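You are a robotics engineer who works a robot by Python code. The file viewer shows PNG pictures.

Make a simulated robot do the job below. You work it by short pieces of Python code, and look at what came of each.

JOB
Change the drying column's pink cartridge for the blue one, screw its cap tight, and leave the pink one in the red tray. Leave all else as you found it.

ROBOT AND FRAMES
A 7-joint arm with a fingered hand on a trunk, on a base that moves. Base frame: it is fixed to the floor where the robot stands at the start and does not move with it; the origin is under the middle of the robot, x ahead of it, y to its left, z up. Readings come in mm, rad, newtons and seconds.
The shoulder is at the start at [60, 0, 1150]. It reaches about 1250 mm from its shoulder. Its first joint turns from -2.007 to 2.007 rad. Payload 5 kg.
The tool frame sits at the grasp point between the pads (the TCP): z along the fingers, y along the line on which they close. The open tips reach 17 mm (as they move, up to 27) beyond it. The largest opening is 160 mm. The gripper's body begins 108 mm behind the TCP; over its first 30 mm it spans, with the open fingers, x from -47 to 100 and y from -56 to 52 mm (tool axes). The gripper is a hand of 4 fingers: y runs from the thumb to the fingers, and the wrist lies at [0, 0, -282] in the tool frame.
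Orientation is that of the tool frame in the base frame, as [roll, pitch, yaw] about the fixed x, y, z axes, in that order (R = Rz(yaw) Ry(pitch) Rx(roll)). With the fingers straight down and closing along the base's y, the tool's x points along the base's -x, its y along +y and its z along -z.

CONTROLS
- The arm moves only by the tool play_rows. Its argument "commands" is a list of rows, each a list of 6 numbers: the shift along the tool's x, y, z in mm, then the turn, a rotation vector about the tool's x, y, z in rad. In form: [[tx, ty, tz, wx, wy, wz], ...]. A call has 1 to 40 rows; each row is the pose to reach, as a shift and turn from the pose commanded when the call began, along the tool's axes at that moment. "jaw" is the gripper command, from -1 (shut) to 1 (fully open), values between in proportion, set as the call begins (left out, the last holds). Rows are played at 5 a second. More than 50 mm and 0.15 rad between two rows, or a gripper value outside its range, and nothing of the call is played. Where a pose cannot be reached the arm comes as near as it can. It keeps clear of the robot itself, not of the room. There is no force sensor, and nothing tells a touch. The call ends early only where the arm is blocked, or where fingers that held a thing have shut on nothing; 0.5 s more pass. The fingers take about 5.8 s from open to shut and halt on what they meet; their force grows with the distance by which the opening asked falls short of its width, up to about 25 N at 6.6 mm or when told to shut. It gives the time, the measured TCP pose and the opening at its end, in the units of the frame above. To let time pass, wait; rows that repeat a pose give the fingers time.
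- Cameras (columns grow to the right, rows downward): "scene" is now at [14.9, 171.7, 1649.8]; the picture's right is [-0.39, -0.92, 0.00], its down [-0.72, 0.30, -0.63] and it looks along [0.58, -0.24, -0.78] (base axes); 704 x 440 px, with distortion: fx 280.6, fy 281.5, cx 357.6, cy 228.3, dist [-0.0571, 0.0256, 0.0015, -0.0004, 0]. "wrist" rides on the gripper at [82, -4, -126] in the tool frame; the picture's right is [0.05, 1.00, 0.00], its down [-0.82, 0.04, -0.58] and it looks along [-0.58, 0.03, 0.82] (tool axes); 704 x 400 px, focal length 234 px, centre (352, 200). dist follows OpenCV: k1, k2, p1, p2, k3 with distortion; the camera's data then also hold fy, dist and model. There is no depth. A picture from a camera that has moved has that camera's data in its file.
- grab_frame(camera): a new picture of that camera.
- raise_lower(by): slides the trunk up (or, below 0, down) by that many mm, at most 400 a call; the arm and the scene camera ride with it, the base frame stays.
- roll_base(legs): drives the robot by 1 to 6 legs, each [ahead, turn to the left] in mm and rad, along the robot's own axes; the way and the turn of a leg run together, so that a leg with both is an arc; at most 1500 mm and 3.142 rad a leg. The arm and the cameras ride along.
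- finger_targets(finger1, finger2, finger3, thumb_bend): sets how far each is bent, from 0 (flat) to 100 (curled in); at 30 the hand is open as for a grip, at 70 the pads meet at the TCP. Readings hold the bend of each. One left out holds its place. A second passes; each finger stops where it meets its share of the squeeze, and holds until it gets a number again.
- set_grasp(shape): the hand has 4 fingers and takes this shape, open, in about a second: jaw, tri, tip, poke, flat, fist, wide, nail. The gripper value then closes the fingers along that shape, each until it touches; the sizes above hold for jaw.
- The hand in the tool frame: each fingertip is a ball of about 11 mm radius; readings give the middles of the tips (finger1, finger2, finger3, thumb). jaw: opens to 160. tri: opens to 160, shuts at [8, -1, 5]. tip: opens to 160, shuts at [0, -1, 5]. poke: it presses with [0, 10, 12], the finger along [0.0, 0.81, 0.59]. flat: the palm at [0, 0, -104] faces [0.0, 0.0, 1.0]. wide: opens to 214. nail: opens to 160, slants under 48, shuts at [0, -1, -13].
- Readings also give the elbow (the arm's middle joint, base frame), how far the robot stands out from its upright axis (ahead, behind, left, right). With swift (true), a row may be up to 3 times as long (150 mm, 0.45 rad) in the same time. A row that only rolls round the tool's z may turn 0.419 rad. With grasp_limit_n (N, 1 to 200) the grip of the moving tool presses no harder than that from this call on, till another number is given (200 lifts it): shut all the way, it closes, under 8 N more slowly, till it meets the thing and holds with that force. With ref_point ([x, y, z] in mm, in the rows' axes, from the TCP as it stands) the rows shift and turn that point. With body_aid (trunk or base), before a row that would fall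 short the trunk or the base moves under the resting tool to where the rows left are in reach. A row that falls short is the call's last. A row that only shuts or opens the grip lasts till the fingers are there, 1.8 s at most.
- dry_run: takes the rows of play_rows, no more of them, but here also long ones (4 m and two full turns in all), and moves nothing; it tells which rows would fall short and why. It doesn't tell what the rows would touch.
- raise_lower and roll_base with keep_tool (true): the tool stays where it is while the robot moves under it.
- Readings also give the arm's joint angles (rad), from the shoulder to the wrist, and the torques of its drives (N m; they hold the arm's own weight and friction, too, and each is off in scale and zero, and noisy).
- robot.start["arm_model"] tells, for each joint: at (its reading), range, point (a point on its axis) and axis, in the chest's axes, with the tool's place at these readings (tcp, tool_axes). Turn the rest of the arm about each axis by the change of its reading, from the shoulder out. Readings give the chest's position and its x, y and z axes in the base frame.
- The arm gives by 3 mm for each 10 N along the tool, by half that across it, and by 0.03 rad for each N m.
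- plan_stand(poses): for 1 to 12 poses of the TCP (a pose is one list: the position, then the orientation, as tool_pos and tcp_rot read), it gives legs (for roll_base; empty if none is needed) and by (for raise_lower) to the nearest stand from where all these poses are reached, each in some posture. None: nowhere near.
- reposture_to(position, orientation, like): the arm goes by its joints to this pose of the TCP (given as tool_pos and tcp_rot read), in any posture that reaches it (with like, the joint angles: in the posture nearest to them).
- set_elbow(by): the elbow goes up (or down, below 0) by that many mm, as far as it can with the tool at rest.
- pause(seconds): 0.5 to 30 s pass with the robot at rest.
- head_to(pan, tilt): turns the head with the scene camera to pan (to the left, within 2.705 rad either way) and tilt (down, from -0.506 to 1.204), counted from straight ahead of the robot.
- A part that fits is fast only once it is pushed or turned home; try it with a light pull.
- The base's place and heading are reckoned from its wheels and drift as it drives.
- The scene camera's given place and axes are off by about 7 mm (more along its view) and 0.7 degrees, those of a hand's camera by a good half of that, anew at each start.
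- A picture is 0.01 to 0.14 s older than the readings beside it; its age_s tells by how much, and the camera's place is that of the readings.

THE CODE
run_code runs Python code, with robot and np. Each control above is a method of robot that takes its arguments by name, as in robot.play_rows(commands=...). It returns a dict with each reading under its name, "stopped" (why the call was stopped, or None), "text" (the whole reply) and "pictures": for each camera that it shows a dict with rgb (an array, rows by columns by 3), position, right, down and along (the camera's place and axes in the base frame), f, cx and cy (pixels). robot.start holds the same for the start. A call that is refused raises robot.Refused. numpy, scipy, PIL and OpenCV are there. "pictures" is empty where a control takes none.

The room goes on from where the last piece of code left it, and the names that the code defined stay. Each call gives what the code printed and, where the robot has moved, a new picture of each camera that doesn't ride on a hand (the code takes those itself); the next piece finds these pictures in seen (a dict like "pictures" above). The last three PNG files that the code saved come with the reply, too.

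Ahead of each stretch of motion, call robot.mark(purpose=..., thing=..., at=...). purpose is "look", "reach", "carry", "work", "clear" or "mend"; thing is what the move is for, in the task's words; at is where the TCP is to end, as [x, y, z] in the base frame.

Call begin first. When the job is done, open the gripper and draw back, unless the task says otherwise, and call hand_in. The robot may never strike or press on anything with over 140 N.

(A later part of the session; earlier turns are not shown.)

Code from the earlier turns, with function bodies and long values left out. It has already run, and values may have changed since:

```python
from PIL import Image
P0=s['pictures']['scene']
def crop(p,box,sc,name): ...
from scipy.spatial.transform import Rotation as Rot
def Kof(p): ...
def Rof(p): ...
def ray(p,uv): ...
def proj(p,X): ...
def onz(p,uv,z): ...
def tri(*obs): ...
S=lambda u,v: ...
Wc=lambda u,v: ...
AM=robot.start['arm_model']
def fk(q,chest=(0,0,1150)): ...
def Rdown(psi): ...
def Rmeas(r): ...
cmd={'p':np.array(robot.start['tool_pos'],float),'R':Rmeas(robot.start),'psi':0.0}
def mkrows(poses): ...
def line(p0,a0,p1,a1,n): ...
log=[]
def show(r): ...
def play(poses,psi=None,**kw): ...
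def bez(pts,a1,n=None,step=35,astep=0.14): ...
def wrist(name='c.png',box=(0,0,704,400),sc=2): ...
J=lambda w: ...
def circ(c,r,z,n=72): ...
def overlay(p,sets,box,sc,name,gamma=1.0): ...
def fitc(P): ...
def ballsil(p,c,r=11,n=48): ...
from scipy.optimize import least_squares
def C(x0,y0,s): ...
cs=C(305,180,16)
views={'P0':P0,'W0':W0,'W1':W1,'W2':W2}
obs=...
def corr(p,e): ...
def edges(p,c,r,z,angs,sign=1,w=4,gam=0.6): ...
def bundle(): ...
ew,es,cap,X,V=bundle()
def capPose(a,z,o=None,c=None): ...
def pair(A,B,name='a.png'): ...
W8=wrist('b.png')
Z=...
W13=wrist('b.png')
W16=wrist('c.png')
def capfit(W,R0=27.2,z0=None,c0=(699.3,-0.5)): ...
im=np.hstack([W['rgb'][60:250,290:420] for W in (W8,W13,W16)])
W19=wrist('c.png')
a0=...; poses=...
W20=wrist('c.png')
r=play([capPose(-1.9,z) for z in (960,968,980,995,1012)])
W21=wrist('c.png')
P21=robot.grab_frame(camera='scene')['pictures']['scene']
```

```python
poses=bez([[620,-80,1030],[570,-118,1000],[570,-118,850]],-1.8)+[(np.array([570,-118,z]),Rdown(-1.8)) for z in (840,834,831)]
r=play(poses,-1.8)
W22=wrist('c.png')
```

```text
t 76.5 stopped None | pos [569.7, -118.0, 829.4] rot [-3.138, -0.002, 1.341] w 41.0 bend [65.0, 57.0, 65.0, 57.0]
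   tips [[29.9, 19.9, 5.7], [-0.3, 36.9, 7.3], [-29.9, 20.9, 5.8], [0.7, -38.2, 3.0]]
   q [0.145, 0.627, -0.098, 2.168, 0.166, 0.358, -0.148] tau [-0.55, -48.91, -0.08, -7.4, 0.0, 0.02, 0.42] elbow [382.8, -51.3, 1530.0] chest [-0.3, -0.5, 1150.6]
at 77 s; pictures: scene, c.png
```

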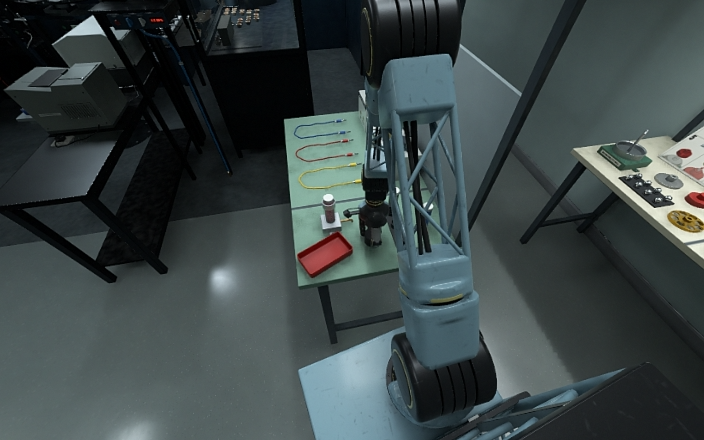

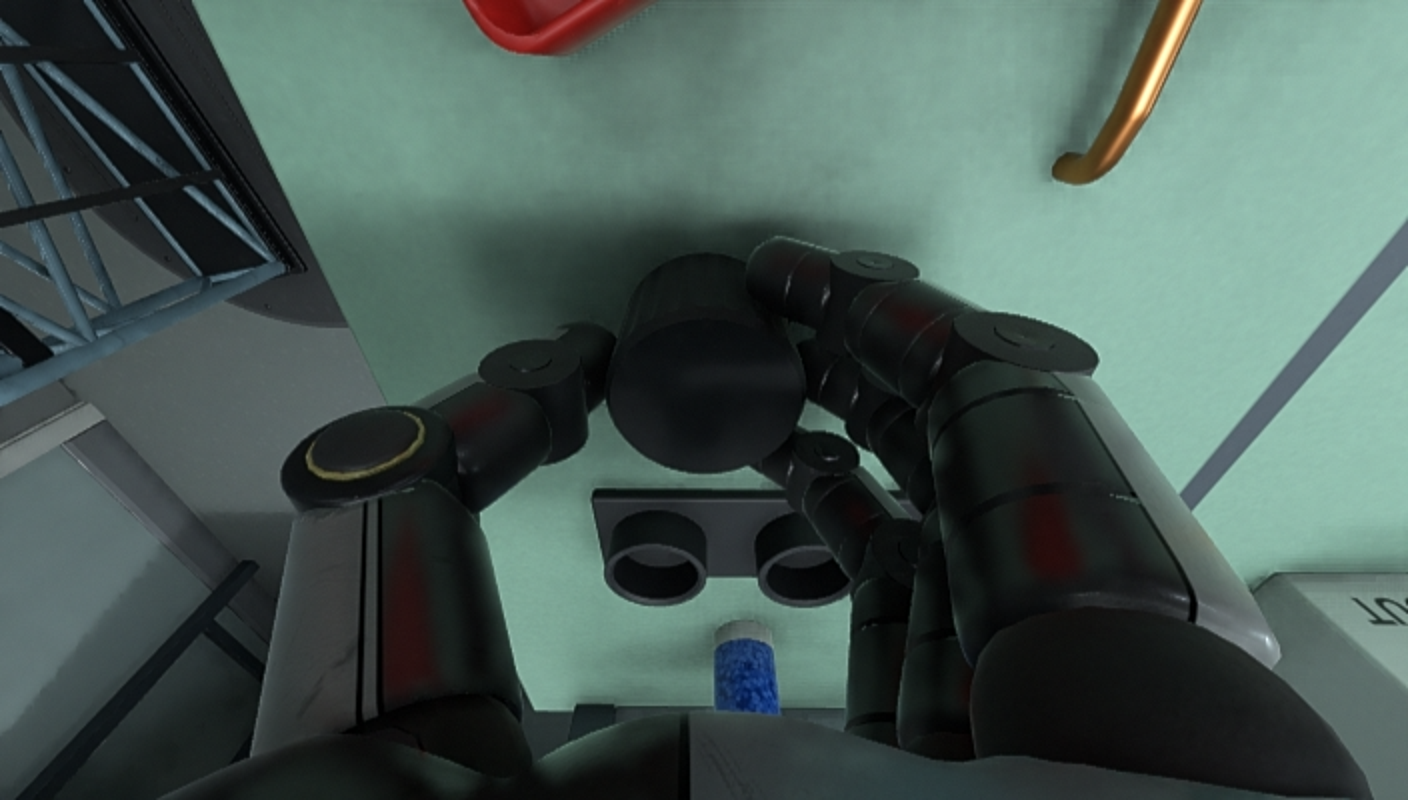

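```python
def axes(q):
    R=np.eye(3);A=[]
    for i in range(7):
        a=np.array(AM['axis'][i]);a/=np.linalg.norm(a);A.append(R@a);R=R@Rot.from_rotvec(a*(q[i]-AM['at'][i])).as_matrix()
    return A
def feats(q):
    p,R,pts=fk(q);A=axes(q);F=np.zeros((7,2))
    for i in range(7):
        for k,(j,pt) in enumerate([(3,pts[3]),(5,pts[5])]):
            if i<j:F[i,k]=A[i]@np.cross((pt-pts[i])/1000,[0,0,9.81])
    Jv=np.array([np.cross(A[i],(p-pts[i])/1000) for i in range(7)])
    return F,Jv
free=[robot.start]+[r for r in log if r['grip_width']>60]+[log[-2]]
def fitgrav():
    global G
    G=[]
    for i in range(7):
        A=np.array([np.r_[feats(r['joint angles'])[0][i],1] for r in free]);b=np.array([r['joint torques'][i] for r in free])
        s=np.linalg.lstsq(A,b,rcond=1e-3)[0];G.append(s);print(i,s,np.std(A@s-b))
fitgrav()
def force(r):
    F,Jv=feats(r['joint angles']);d=np.array([r['joint torques'][i]-np.r_[F[i],1]@G[i] for i in range(7)])
    w=1/np.array([.5,.6,.5,.4,.08,.08,1]);f=np.linalg.lstsq(Jv*w[:,None],-d*w,rcond=None)[0]
    return np.round(f,1),round(d[6],2)
for r in log[-8:]:print(r['time'],force(r))
```

```text
0 [ 0.     0.    -1.296] 0.36487289760265657
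1 [6.78  5.036 0.132] 0.37396003479118467
2 [-30.977   8.151   0.81 ] 0.34423164814917956
3 [ 0.     3.386 -0.622] 0.22133484860849828
4 [ 0.    -0.    -0.081] 0.052302363136113576
5 [0.    0.    0.203] 0.04692177418386888
6 [0.    0.    0.432] 0.05828116518118039
57.8 (array([ -0.1,   2.1, -13.3]), np.float64(0.04))
61.0 (array([ -0.5,   2.4, -15.6]), np.float64(-0.01))
62.7 (array([-0.1, -0. , -0.1]), np.float64(0.02))
66.4 (array([-0.1, -0.6,  0. ]), np.float64(-0.13))
69.0 (array([ 0.1,  0.2, -0.4]), np.float64(-0.0))
72.3 (array([ 1.5, -0.1, -0.2]), np.float64(-0.02))
73.8 (array([-0.2,  0.2, -0.7]), np.float64(0.06))
76.5 (array([-0.6,  0. , -1.5]), np.float64(-0.01))
at 77 s; pictures: none, as the robot has not moved
```

```python
free.append(log[-1])
for z in (827,824,821):
    r=play([(np.array([570,-118,z]),Rdown(-1.8))]);f=force(r);print(f)
    if f[0][2]>1.5:break
W23=wrist('c.png')
```

```text
t 77.0 stopped None | pos [571.1, -117.9, 827.9] rot [-3.14, -0.002, 1.339] w 41.0 bend [66.0, 57.0, 65.0, 57.0]
   tips [[29.9, 19.9, 5.7], [-0.1, 35.8, 7.4], [-30.4, 20.2, 6.2], [0.7, -38.2, 3.0]]
   q [0.147, 0.63, -0.096, 2.168, 0.168, 0.351, -0.15] tau [-0.64, -45.15, -0.15, -6.85, 0.08, -0.06, 0.42] elbow [384.5, -51.6, 1528.5] chest [-0.6, -0.4, 1150.7]
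(array([-1.1, -0.1,  5.3]), np.float64(-0.01))
at 77 s; pictures: scene, c.png
```

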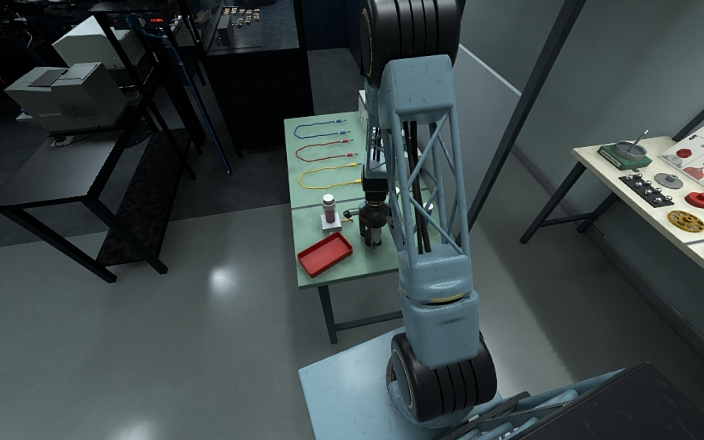

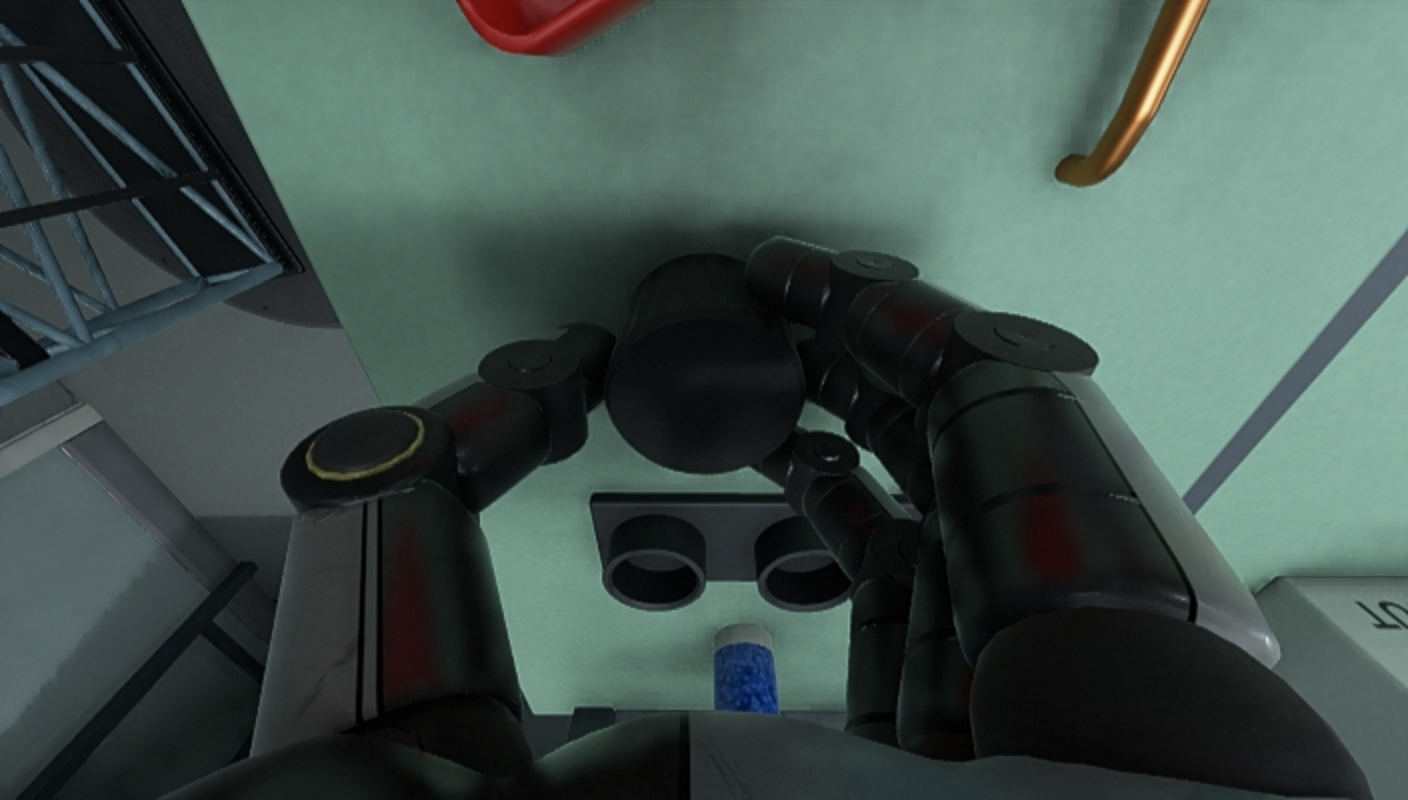

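```python
robot.mark(purpose='clear',thing="drying column's cap",at=[570,-118,827])
r=play([(cmd['p'],cmd['R'])],jaw=J(72))
W24=wrist('b.png')
assert r['grip_width']>62
robot.mark(purpose='reach',thing="pink cartridge",at=[700,0,950])
poses=bez([[570,-118,1000],[620,-70,1030],[699.6,0,992]],-1.8)
print(np.array([p for p,R in poses]))
r=play(poses,-1.8)
W25=wrist('c.png')
crop(W25,(290,60,420,190),8,'a.png')
```

```text
t 78.7 stopped None | pos [570.4, -117.9, 826.6] rot [-3.138, -0.002, 1.341] w 74.9 bend [52.0, 51.0, 52.0, 51.0]
   tips [[30.4, 45.8, 6.3], [0.0, 48.6, 6.8], [-30.3, 46.1, 5.7], [0.8, -52.0, 3.7]]
   q [0.147, 0.634, -0.094, 2.168, 0.168, 0.351, -0.15] tau [-1.12, -48.15, -0.76, -7.3, -0.05, 0.15, 0.44] elbow [386.9, -51.3, 1526.4] chest [-0.4, -0.5, 1150.6]
[[ 570.721 -117.31   861.09 ]
 [ 573.258 -114.894  895.008]
 [ 578.452 -109.976  928.333]
 [ 587.735 -101.255  959.902]
 [ 603.114  -86.948  986.547]
 [ 625.015  -66.817 1002.688]
 [ 650.011  -44.141 1006.498]
 [ 675.135  -21.643 1001.757]
 [ 699.6      0.     992.   ]]
t 81.1 stopped None | pos [699.9, 0.1, 992.2] rot [-3.137, 0.0, 1.341] w 72.5 bend [52.0, 52.0, 52.0, 52.0]
   tips [[30.4, 45.8, 6.3], [-0.7, 47.2, 7.6], [-30.3, 46.1, 5.7], [0.4, -49.1, 4.3]]
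   q [-0.103, 0.517, -0.133, 1.833, 0.091, 0.803, 0.155] tau [-1.4, -49.49, -0.52, -12.36, 0.03, 0.1, 0.46] elbow [344.6, 24.9, 1562.2] chest [-0.8, -0.6, 1150.6]
at 81 s; pictures: scene, b.png, c.png, a.png
```

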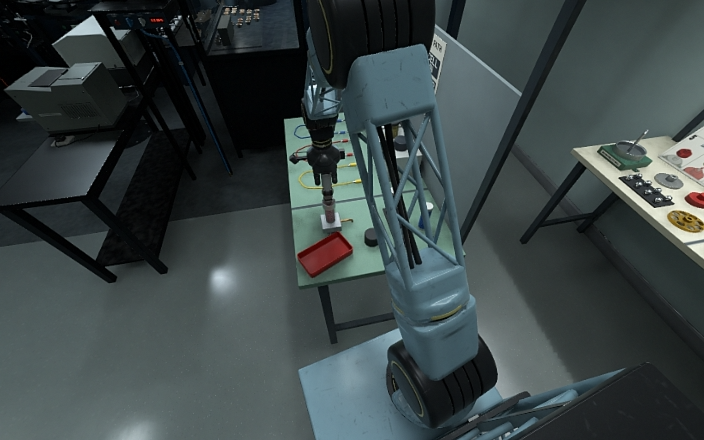

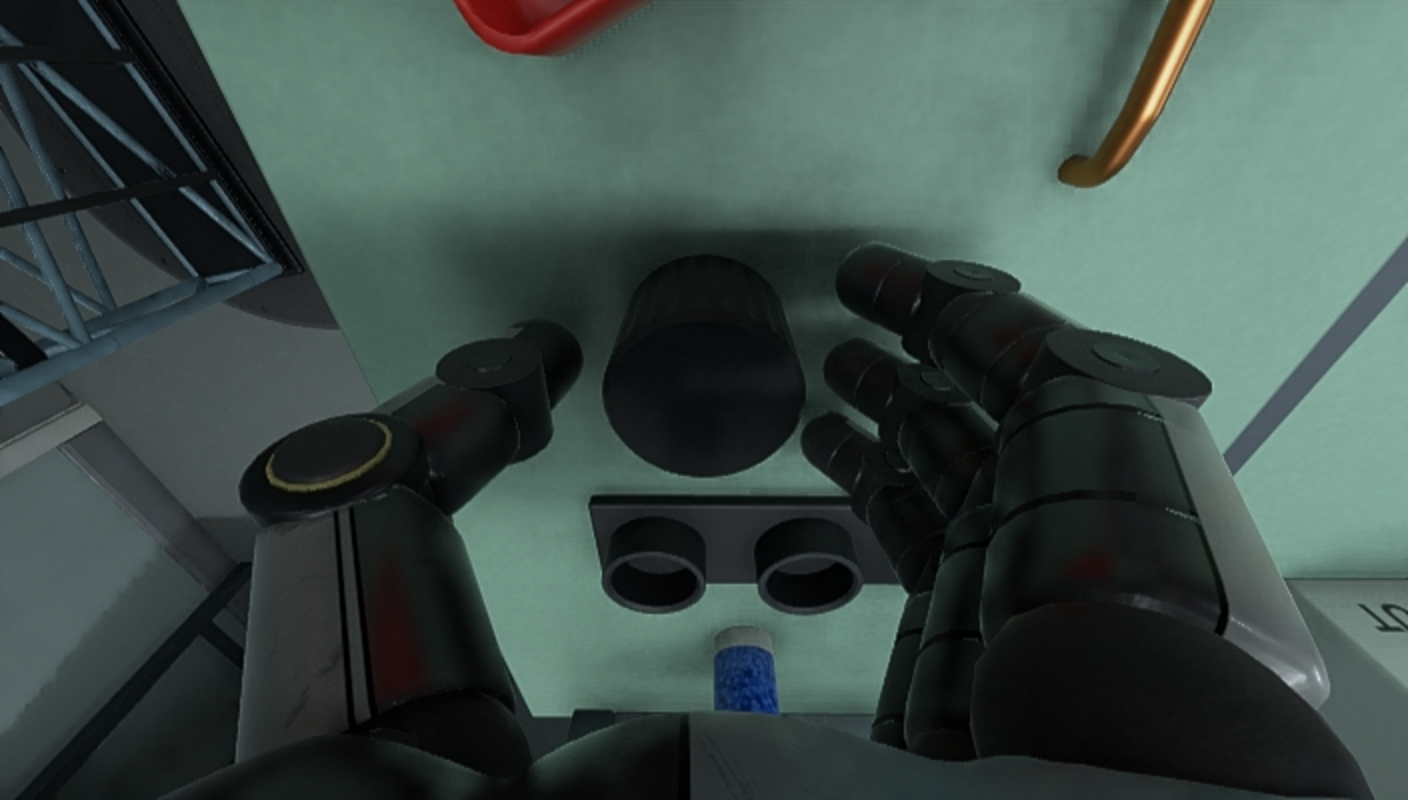

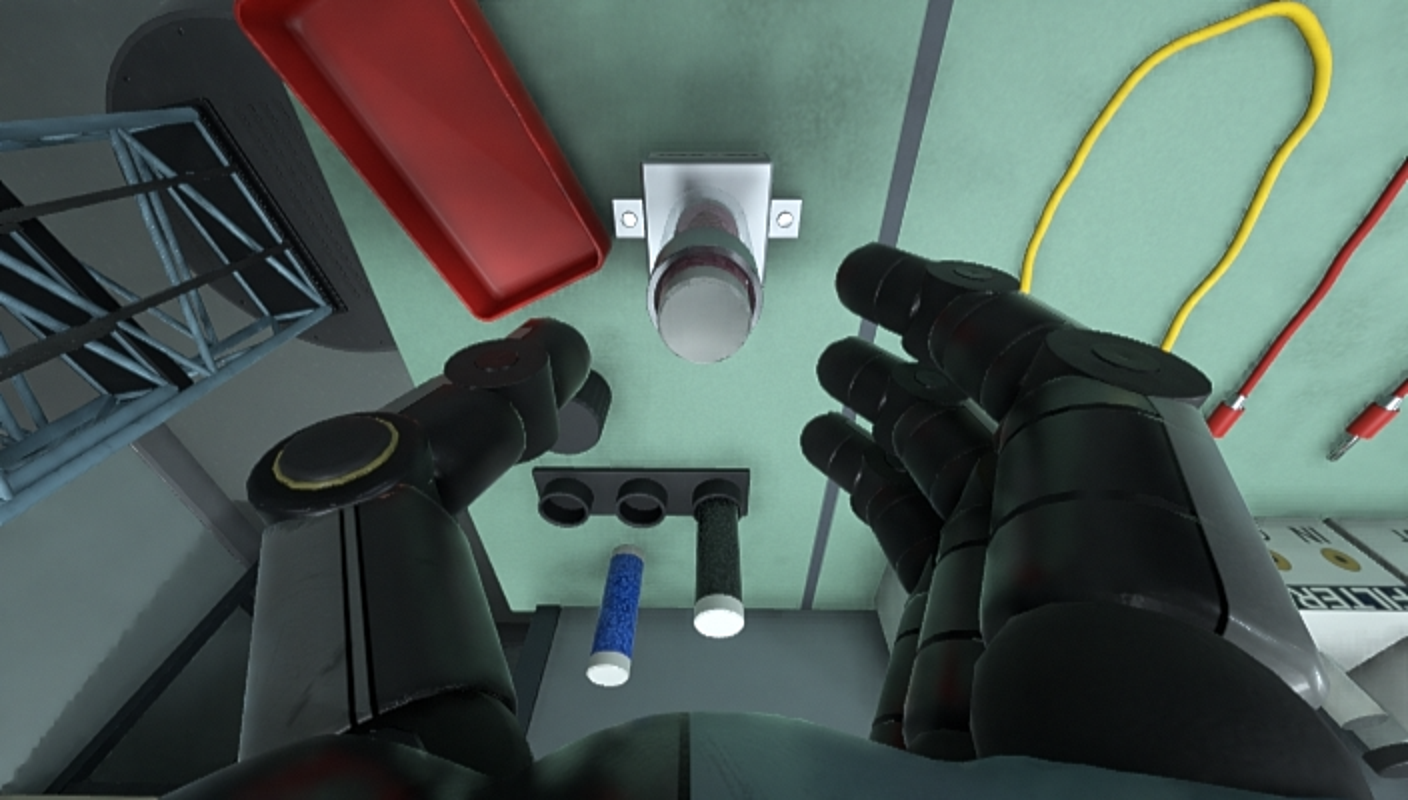

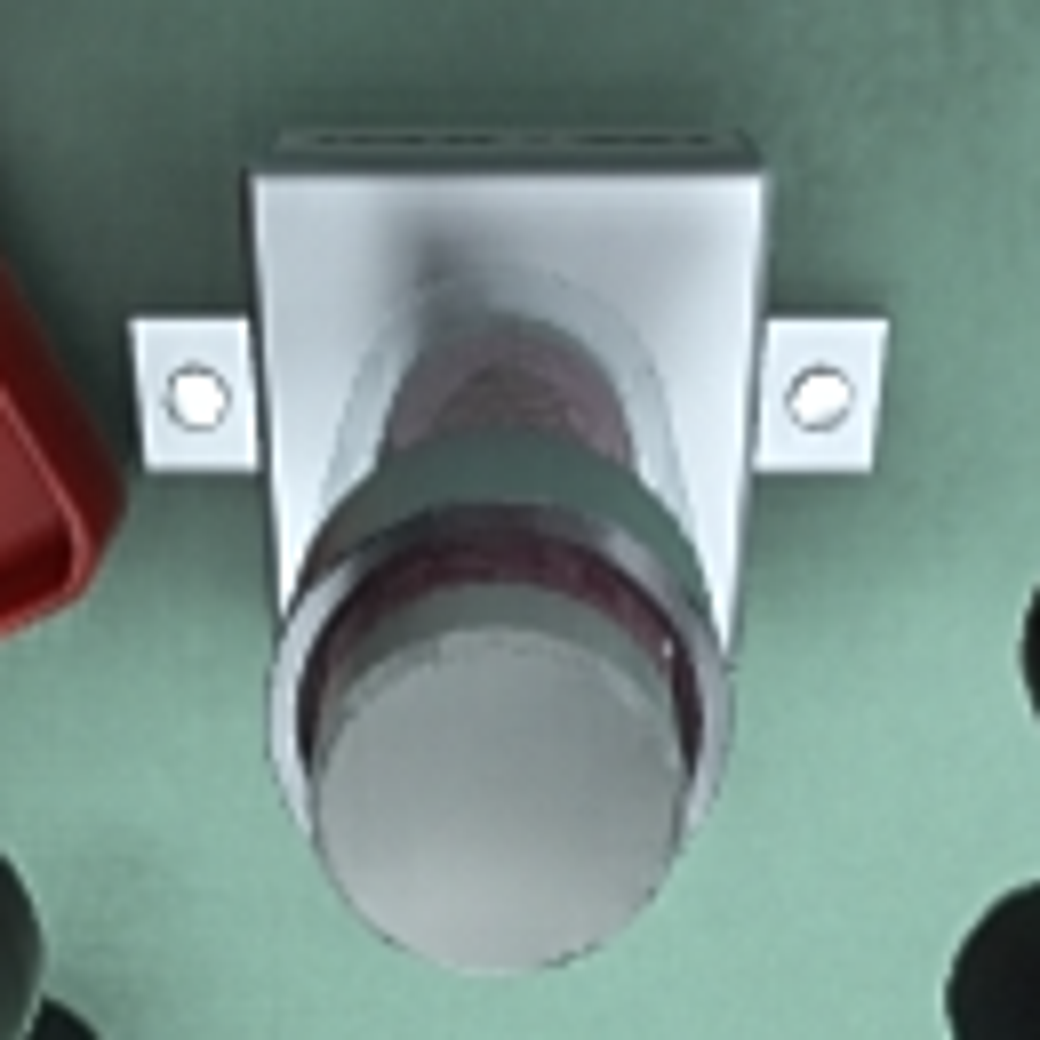

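```python
c25=C(290,60,8);views['W25']=W25
obs['bFL']['W25']=c25(766,175);obs['bolt']['W25']=c25(820,397);obs['tabL']['W25']=c25(888,320);obs['tabR']['W25']=c25(871,471)
obs['bNL']={'W25':c25(251,173),'P0':cs(283,785)}
obs['blue']['W25']=Wc(608,675);obs['dark']['W25']=Wc(719,622);obs['rackNL']['W25']=Wc(533,470);obs['rackFL']['W25']=Wc(750,472)
views['W24']=W24;obs['rackNL']['W24']=Wc(587,501)
ew,es,cap,X,V=bundle()
p=V['W25']
top=[c25(*a) for a in [(318,810),(682,810),(500,640),(500,974),(385,937),(615,937),(380,686),(620,686)]]
ro=[c25(*a) for a in [(270,720),(733,720),(500,503),(340,565),(660,565),(305,830),(697,830)]]
ri=[c25(*a) for a in [(298,720),(703,720),(500,528),(360,585),(640,585)]]
for z in (945,950,955):print('top',z,fitc([onz(p,u,z) for u in top]))
for z in (925,930,935):print('collar',z,fitc([onz(p,u,z) for u in ro]),fitc([onz(p,u,z) for u in ri]))
q=corr(W21,ew)
for a in [(265,63),(508,329),(615,263)]:print(onz(q,Wc(*a),832))
print(capfit(W24,c0=(570,-118)))
```

```text
cost 14.291462947936822 ew [ 1.263  1.543  3.249 -3.041 -4.904 -2.094] sd [0.743 2.345 3.275 2.743 2.163 2.519] es [-0.356 -0.321 -5.319 -4.304  0.114 -2.554]
cap [699.537  -0.618 960.615  27.139] [0.593 0.552 4.112 0.253]
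bFL [741.316  27.954 827.951] [[-0.1, 0.0], [0.2, -0.3], [-0.4, 0.2], [-0.1, -0.0]]
bFR [728.891 -41.69  827.926] [[0.1, 0.3], [-0.3, 0.0], [0.2, 0.1]]
bNR [658.217 -29.086 827.904] [[0.3, 0.1], [-0.0, -0.2]]
bolt [748.725  -9.224 804.847] [[-0.1, 0.1], [-0.0, -0.1], [0.0, 0.0]]
tabL [759.856   0.165 803.836] [[-0.2, -0.1], [-0.1, -0.1], [-0.2, 0.1]]
tabR [755.982 -22.324 803.844] [[0.1, 0.1], [-0.0, -0.0], [-0.0, -0.2]]
pipe [684.594 -83.999 800.375] [[0.2, 0.3], [-0.3, -0.0], [0.0, 0.1], [0.1, 0.5]]
rackNL [ 504.471 -189.184  804.023] [[-0.0, -0.0], [0.1, 0.3], [0.2, 0.1], [0.0, -0.0], [0.2, 0.1]]
rackFL [ 698.907 -224.747  804.081] [[0.1, -0.1], [-0.0, -0.1], [-0.2, -0.1]]
rackFR [ 690.478 -282.528  804.109] [[-0.1, -0.0], [-0.1, 0.0]]
tabNL [492.042 187.945 799.826] [[0.1, 0.1], [-0.0, -0.2]]
blue [ 554.934 -328.368  922.812] [[0.0, 0.0], [0.1, -0.1], [-0.0, -0.0]]
dark [ 665.413 -247.798  930.339] [[0.2, -0.4], [-0.1, -0.1], [0.1, 0.2]]
bNL [671.814  40.982 829.341] [[0.0, 0.0], [-0.1, 0.0]]
top 945 (array([699.506,  -5.131]), np.float64(18.04), np.float64(0.13))
top 950 (array([700.006,  -2.729]), np.float64(17.51), np.float64(0.12))
top 955 (array([700.507,  -0.327]), np.float64(16.97), np.float64(0.12))
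collar 925 (array([699.39 ,  -4.991]), np.float64(24.77), np.float64(0.12)) (array([699.405,  -4.702]), np.float64(21.77), np.float64(0.14))
collar 930 (array([699.841,  -2.847]), np.float64(24.12), np.float64(0.12)) (array([699.855,  -2.565]), np.float64(21.19), np.float64(0.13))
collar 935 (array([700.291,  -0.702]), np.float64(23.46), np.float64(0.11)) (array([700.305,  -0.428]), np.float64(20.62), np.float64(0.13))
[498.136 140.173 832.   ]
[542.355 -34.158 832.   ]
[635.041 -10.371 832.   ]
(array([ 570.549, -120.561,  841.043]), np.float64(0.5928933322952856))
at 81 s; pictures: none, as the robot has not moved
```

```python
COL=np.array([699.7,-0.3])
r=play([(np.array([*COL,z]),Rdown(-1.8)) for z in (980,968,958,952)],jaw=J(48));print(force(r))
W26=wrist('c.png');p=corr(W26,ew)
tips=[W26['tp']+W26['tR']@np.array(t) for t in log[-1]['fingertips']]
overlay(p,[ballsil(p,t) for t in tips]+[circ((700,-.5),17,954.5),circ((700,-.5),23.5,935)],(250,90,470,250),6,'a.png',0.6)
```

```text
t 82.3 stopped None | pos [701.5, 0.1, 952.0] rot [-3.138, -0.002, 1.339] w 44.9 bend [58.0, 59.0, 58.0, 59.0]
   tips [[30.0, 34.5, 7.1], [-0.7, 32.8, 6.8], [-29.5, 33.7, 5.8], [-0.3, -33.3, 3.4]]
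   q [-0.093, 0.567, -0.124, 1.85, 0.101, 0.733, 0.145] tau [-1.45, -52.15, -1.14, -11.55, -0.06, -0.02, 0.43] elbow [364.9, 21.2, 1549.7] chest [-0.5, -0.4, 1150.6]
(array([-0.7, -0. ,  0.5]), np.float64(-0.0))
at 82 s; pictures: scene, c.png, a.png
```

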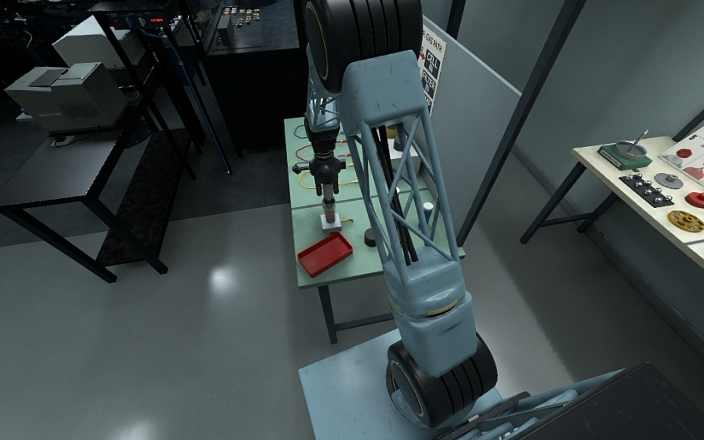

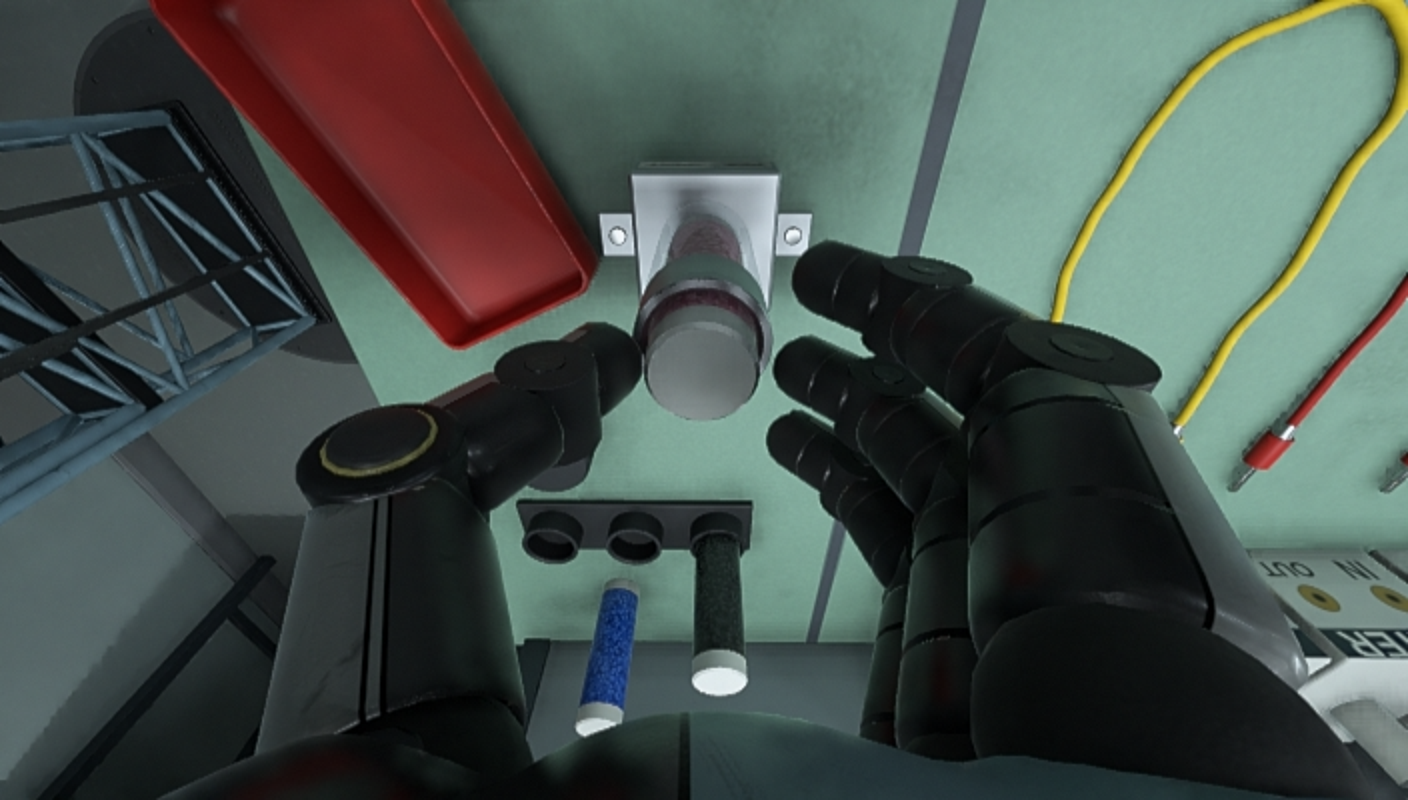

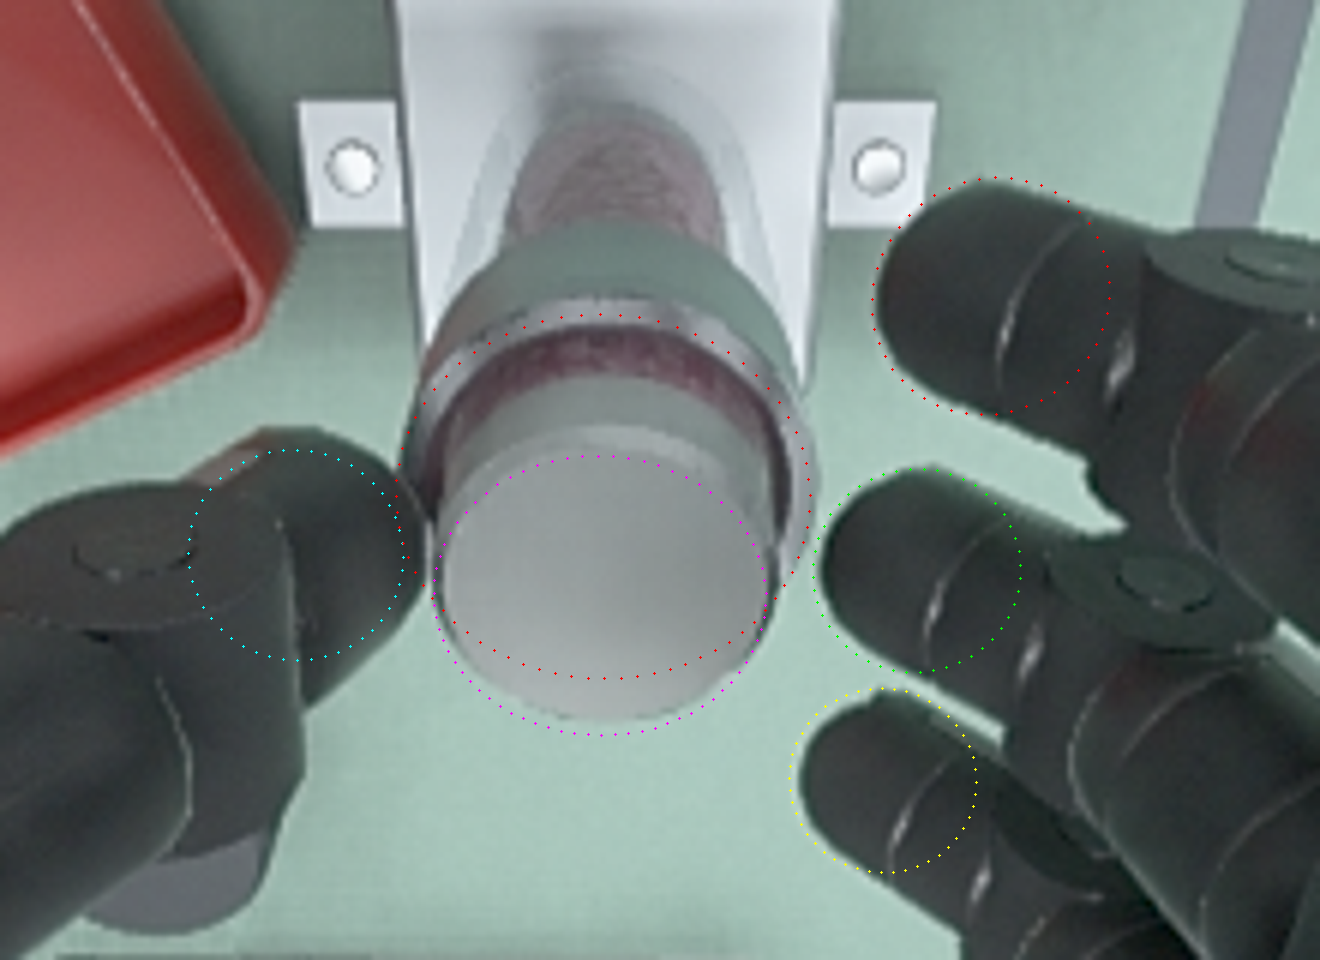

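```python
c26=C(250,90,6);views['W26']=W26
for n,uv in {'bolt':c26(879,167),'tabL':c26(936,101),'tabR':c26(924,227),'bFL':Wc(779,176),'bNL':Wc(631,174),'dark':Wc(719,682),'rackNL':Wc(516,502),'rackFL':Wc(753,504)}.items():obs[n]['W26']=uv
obs['bolt2']={'W25':c25(197,397),'W26':c26(353,167)}
ew,es,cap,X,V=bundle()
top26=[c26(*a) for a in [(441,566),(766,566),(603,447),(603,721),(480,668),(730,668)]]
ro26=[c26(*a) for a in [(819,480),(608,294),(470,344),(750,344),(415,410),(795,575)]]
ri26=[c26(*a) for a in [(792,480),(608,322),(490,365),(730,365),(424,470)]]
for nm,a,b in (('top',top,top26),('ro',ro,ro26),('ri',ri,ri26)):
    s=least_squares(lambda x:[np.linalg.norm(onz(V[v],uv,x[2])[:2]-x[:2])-x[3] for v,L in (('W25',a),('W26',b)) for uv in L],[700,0,950,20]);print(nm,s.x,np.std(s.fun))
print(V['W26']['position']-corr(W26,ew)['position'], fk(log[-1]['joint angles'],log[-1]['chest position'])[0])
```

```text
cost 19.957425316073 ew [ 0.887  1.678  3.43  -2.824 -4.198 -3.064] sd [0.72  2.415 3.389 2.554 2.094 2.437] es [-0.202 -0.151 -5.758 -3.942 -0.313 -3.063]
cap [699.665  -0.361 960.855  27.098] [0.517 0.555 4.234 0.248]
bFL [741.303  28.178 828.341] [[-0.1, 0.1], [0.3, -0.3], [-0.4, 0.2], [-0.0, 0.2], [0.0, -0.2]]
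bFR [729.055 -41.34  828.313] [[0.1, 0.3], [-0.4, 0.0], [0.2, 0.1]]
bNR [658.448 -28.817 828.29 ] [[0.3, 0.1], [-0.0, -0.2]]
bolt [748.789  -8.842 804.698] [[-0.1, 0.1], [0.0, -0.1], [0.0, -0.1], [0.0, 0.0]]
tabL [759.958   0.677 803.75 ] [[-0.3, -0.1], [-0.1, -0.1], [-0.2, -0.1], [-0.0, 0.3]]
tabR [756.191 -21.951 803.768] [[0.1, 0.0], [-0.1, -0.1], [0.1, -0.2], [-0.4, 0.0]]
pipe [684.81  -83.667 800.572] [[0.2, 0.4], [-0.3, -0.0], [-0.0, 0.1], [0.1, 0.5]]
rackNL [ 504.593 -188.974  804.117] [[0.1, -0.1], [0.1, 0.5], [0.2, 0.1], [-0.1, -0.0], [0.3, 0.0], [0.3, 0.1]]
rackFL [ 699.53  -224.381  804.173] [[0.2, -0.2], [-0.1, -0.1], [0.0, -0.2], [-0.4, 0.0]]
rackFR [ 691.026 -282.15   804.186] [[-0.1, -0.0], [-0.1, 0.0]]
tabNL [491.975 188.094 799.855] [[0.1, 0.1], [-0.0, -0.2]]
blue [ 555.387 -328.233  922.852] [[0.0, -0.0], [0.1, -0.1], [0.0, 0.0]]
dark [ 665.538 -247.682  931.066] [[0.1, -0.1], [0.0, -0.2], [0.0, 0.7], [0.0, -0.3]]
bNL [671.737  41.451 829.795] [[-0.1, -0.1], [-0.1, 0.0], [0.1, 0.1]]
bolt2 [651.028   8.389 803.941] [[-0.0, -0.0], [0.0, 0.0]]
top [699.41   -4.016 946.972  17.662] 0.31931483406779765
ro [699.459  -4.599 925.303  24.954] 0.2823871741845219
ri [699.438  -3.995 926.454  21.766] 0.1932432390032934
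[-0.322 -0.821 -0.889] [700.981  -2.059 952.526]
at 82 s; pictures: none, as the robot has not moved
```

```python
PG=np.array([699.0,1.1,951.2])
r=play([(PG,Rdown(-1.8))]*2,jaw=-1);print(force(r))
W27=wrist('c.png');crop(W27,(250,90,470,250),6,'a.png')
```

```text
t 83.2 stopped None | pos [699.3, -0.4, 951.2] rot [-3.138, -0.002, 1.341] w 31.2 bend [63.0, 61.0, 63.0, 62.0]
   tips [[29.6, 24.7, 5.8], [0.5, 28.0, 5.9], [-29.9, 25.2, 7.0], [1.0, -28.3, 4.2]]
   q [-0.096, 0.565, -0.122, 1.855, 0.101, 0.728, 0.147] tau [-1.09, -51.2, -0.98, -11.63, -0.04, 0.11, 0.42] elbow [361.9, 23.0, 1550.7] chest [-0.4, -0.4, 1150.6]
(array([-0.3, -0. ,  0.8]), np.float64(-0.01))
at 83 s; pictures: scene, c.png, a.png
```

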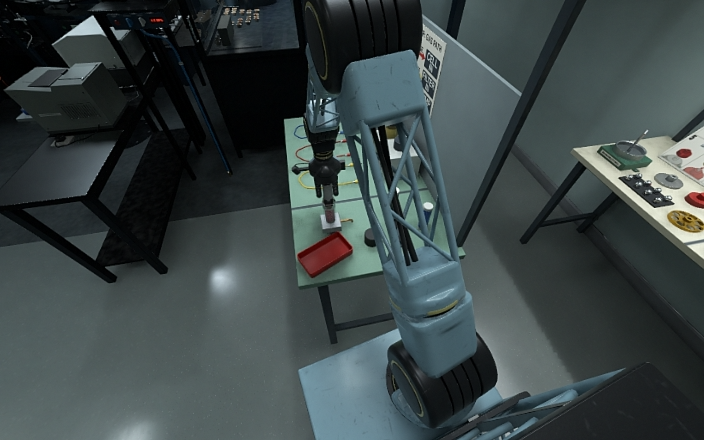

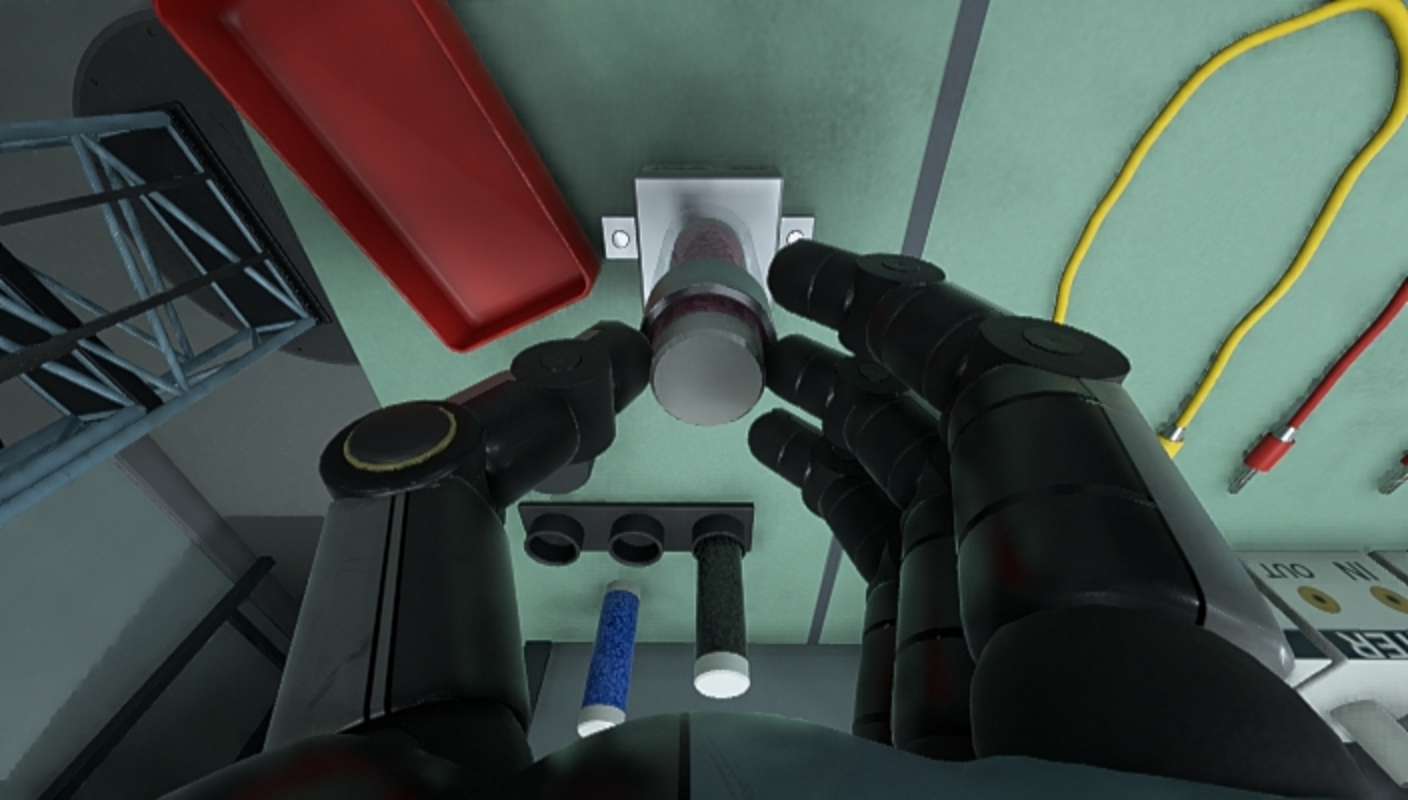

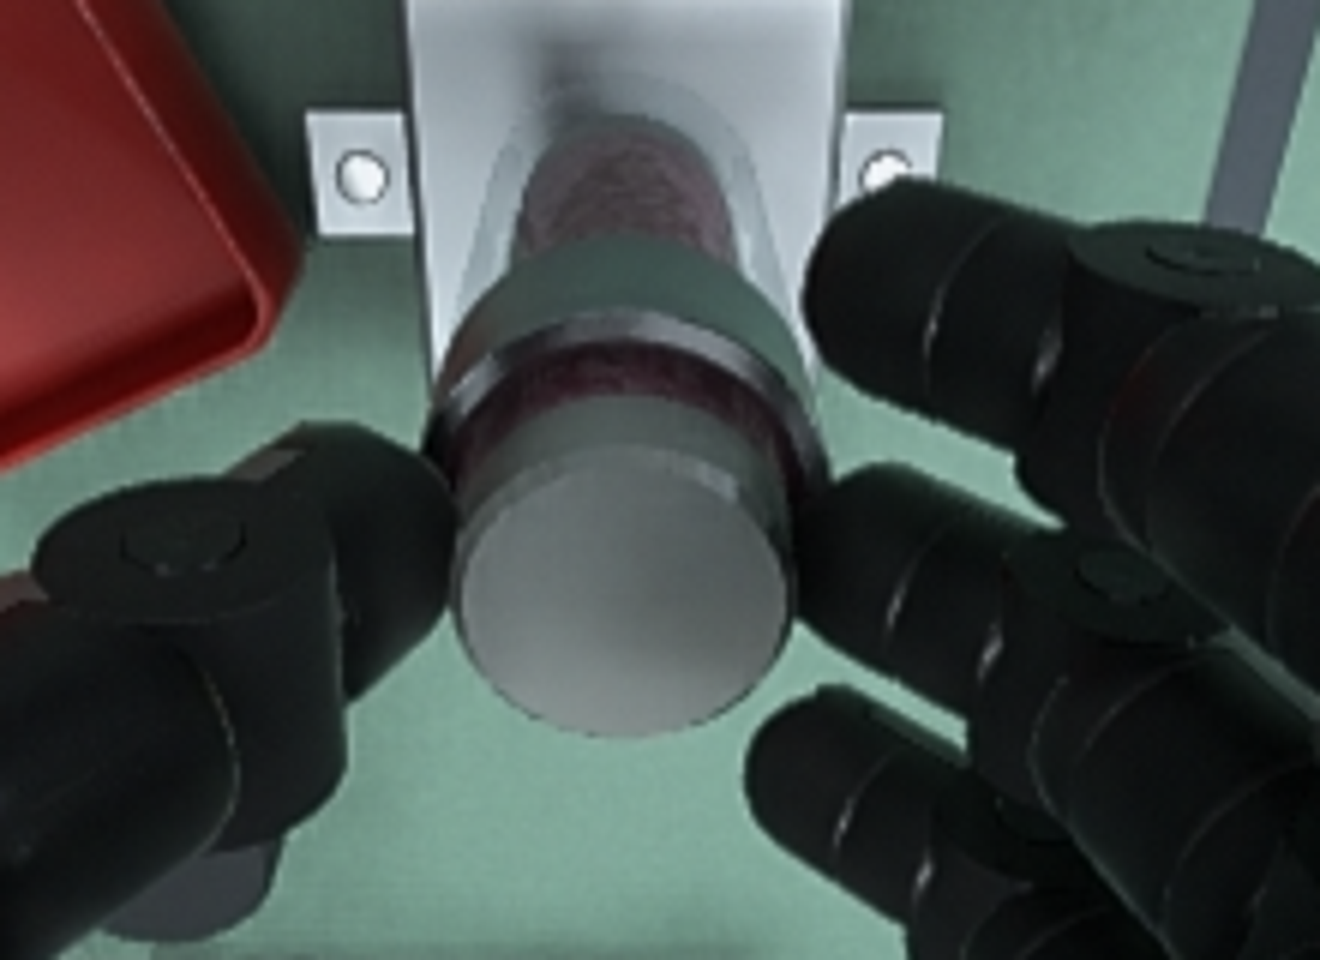

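```python
g=robot.grab_frame(camera='wrist');print(g['text'][:400])
r=play([(PG,Rdown(-1.8))],jaw=-1);print(force(r))
W28=wrist('c.png');crop(W28,(250,90,470,250),6,'a.png')
robot.mark(purpose='carry',thing="pink cartridge",at=[570,65,924])
r=play([(PG+[0,0,d],Rdown(-1.8)) for d in (4,12,25,40)]);print(force(r))
W29=wrist('c.png');crop(W29,(250,90,470,250),6,'b.png')
```

```text
taken
t 83.9 stopped None | pos [699.1, -0.4, 950.9] rot [-3.138, -0.002, 1.341] w 27.7 bend [67.0, 61.0, 68.0, 61.0]
   tips [[30.1, 16.3, 6.7], [0.0, 29.3, 5.8], [-30.0, 15.8, 6.4], [0.0, -29.6, 4.2]]
   q [-0.096, 0.567, -0.122, 1.855, 0.101, 0.728, 0.147] tau [-1.0, -51.23, -1.16, -11.92, -0.07, 0.14, 0.47] elbow [361.9, 23.0, 1550.7] chest [-0.4, -0.4, 1150.6]
(array([-0.2,  0.1,  0.4]), np.float64(0.04))
t 85.2 stopped None | pos [699.3, 1.0, 992.3] rot [-3.138, -0.002, 1.341] w 10.7 bend [71.0, 64.0, 71.0, 65.0]
   tips [[29.5, 6.6, 5.7], [0.0, 22.1, 7.0], [-30.3, 5.9, 5.6], [0.4, -22.6, 5.6]]
   q [-0.101, 0.511, -0.129, 1.838, 0.091, 0.799, 0.155] tau [-1.37, -50.45, -1.06, -13.05, -0.12, 0.23, 0.43] elbow [341.6, 22.6, 1566.3] chest [-0.1, -0.3, 1150.5]
(array([ 0.1,  0.1, -1. ]), np.float64(-0.0))
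at 85 s; pictures: scene, a.png, c.png, b.png
```

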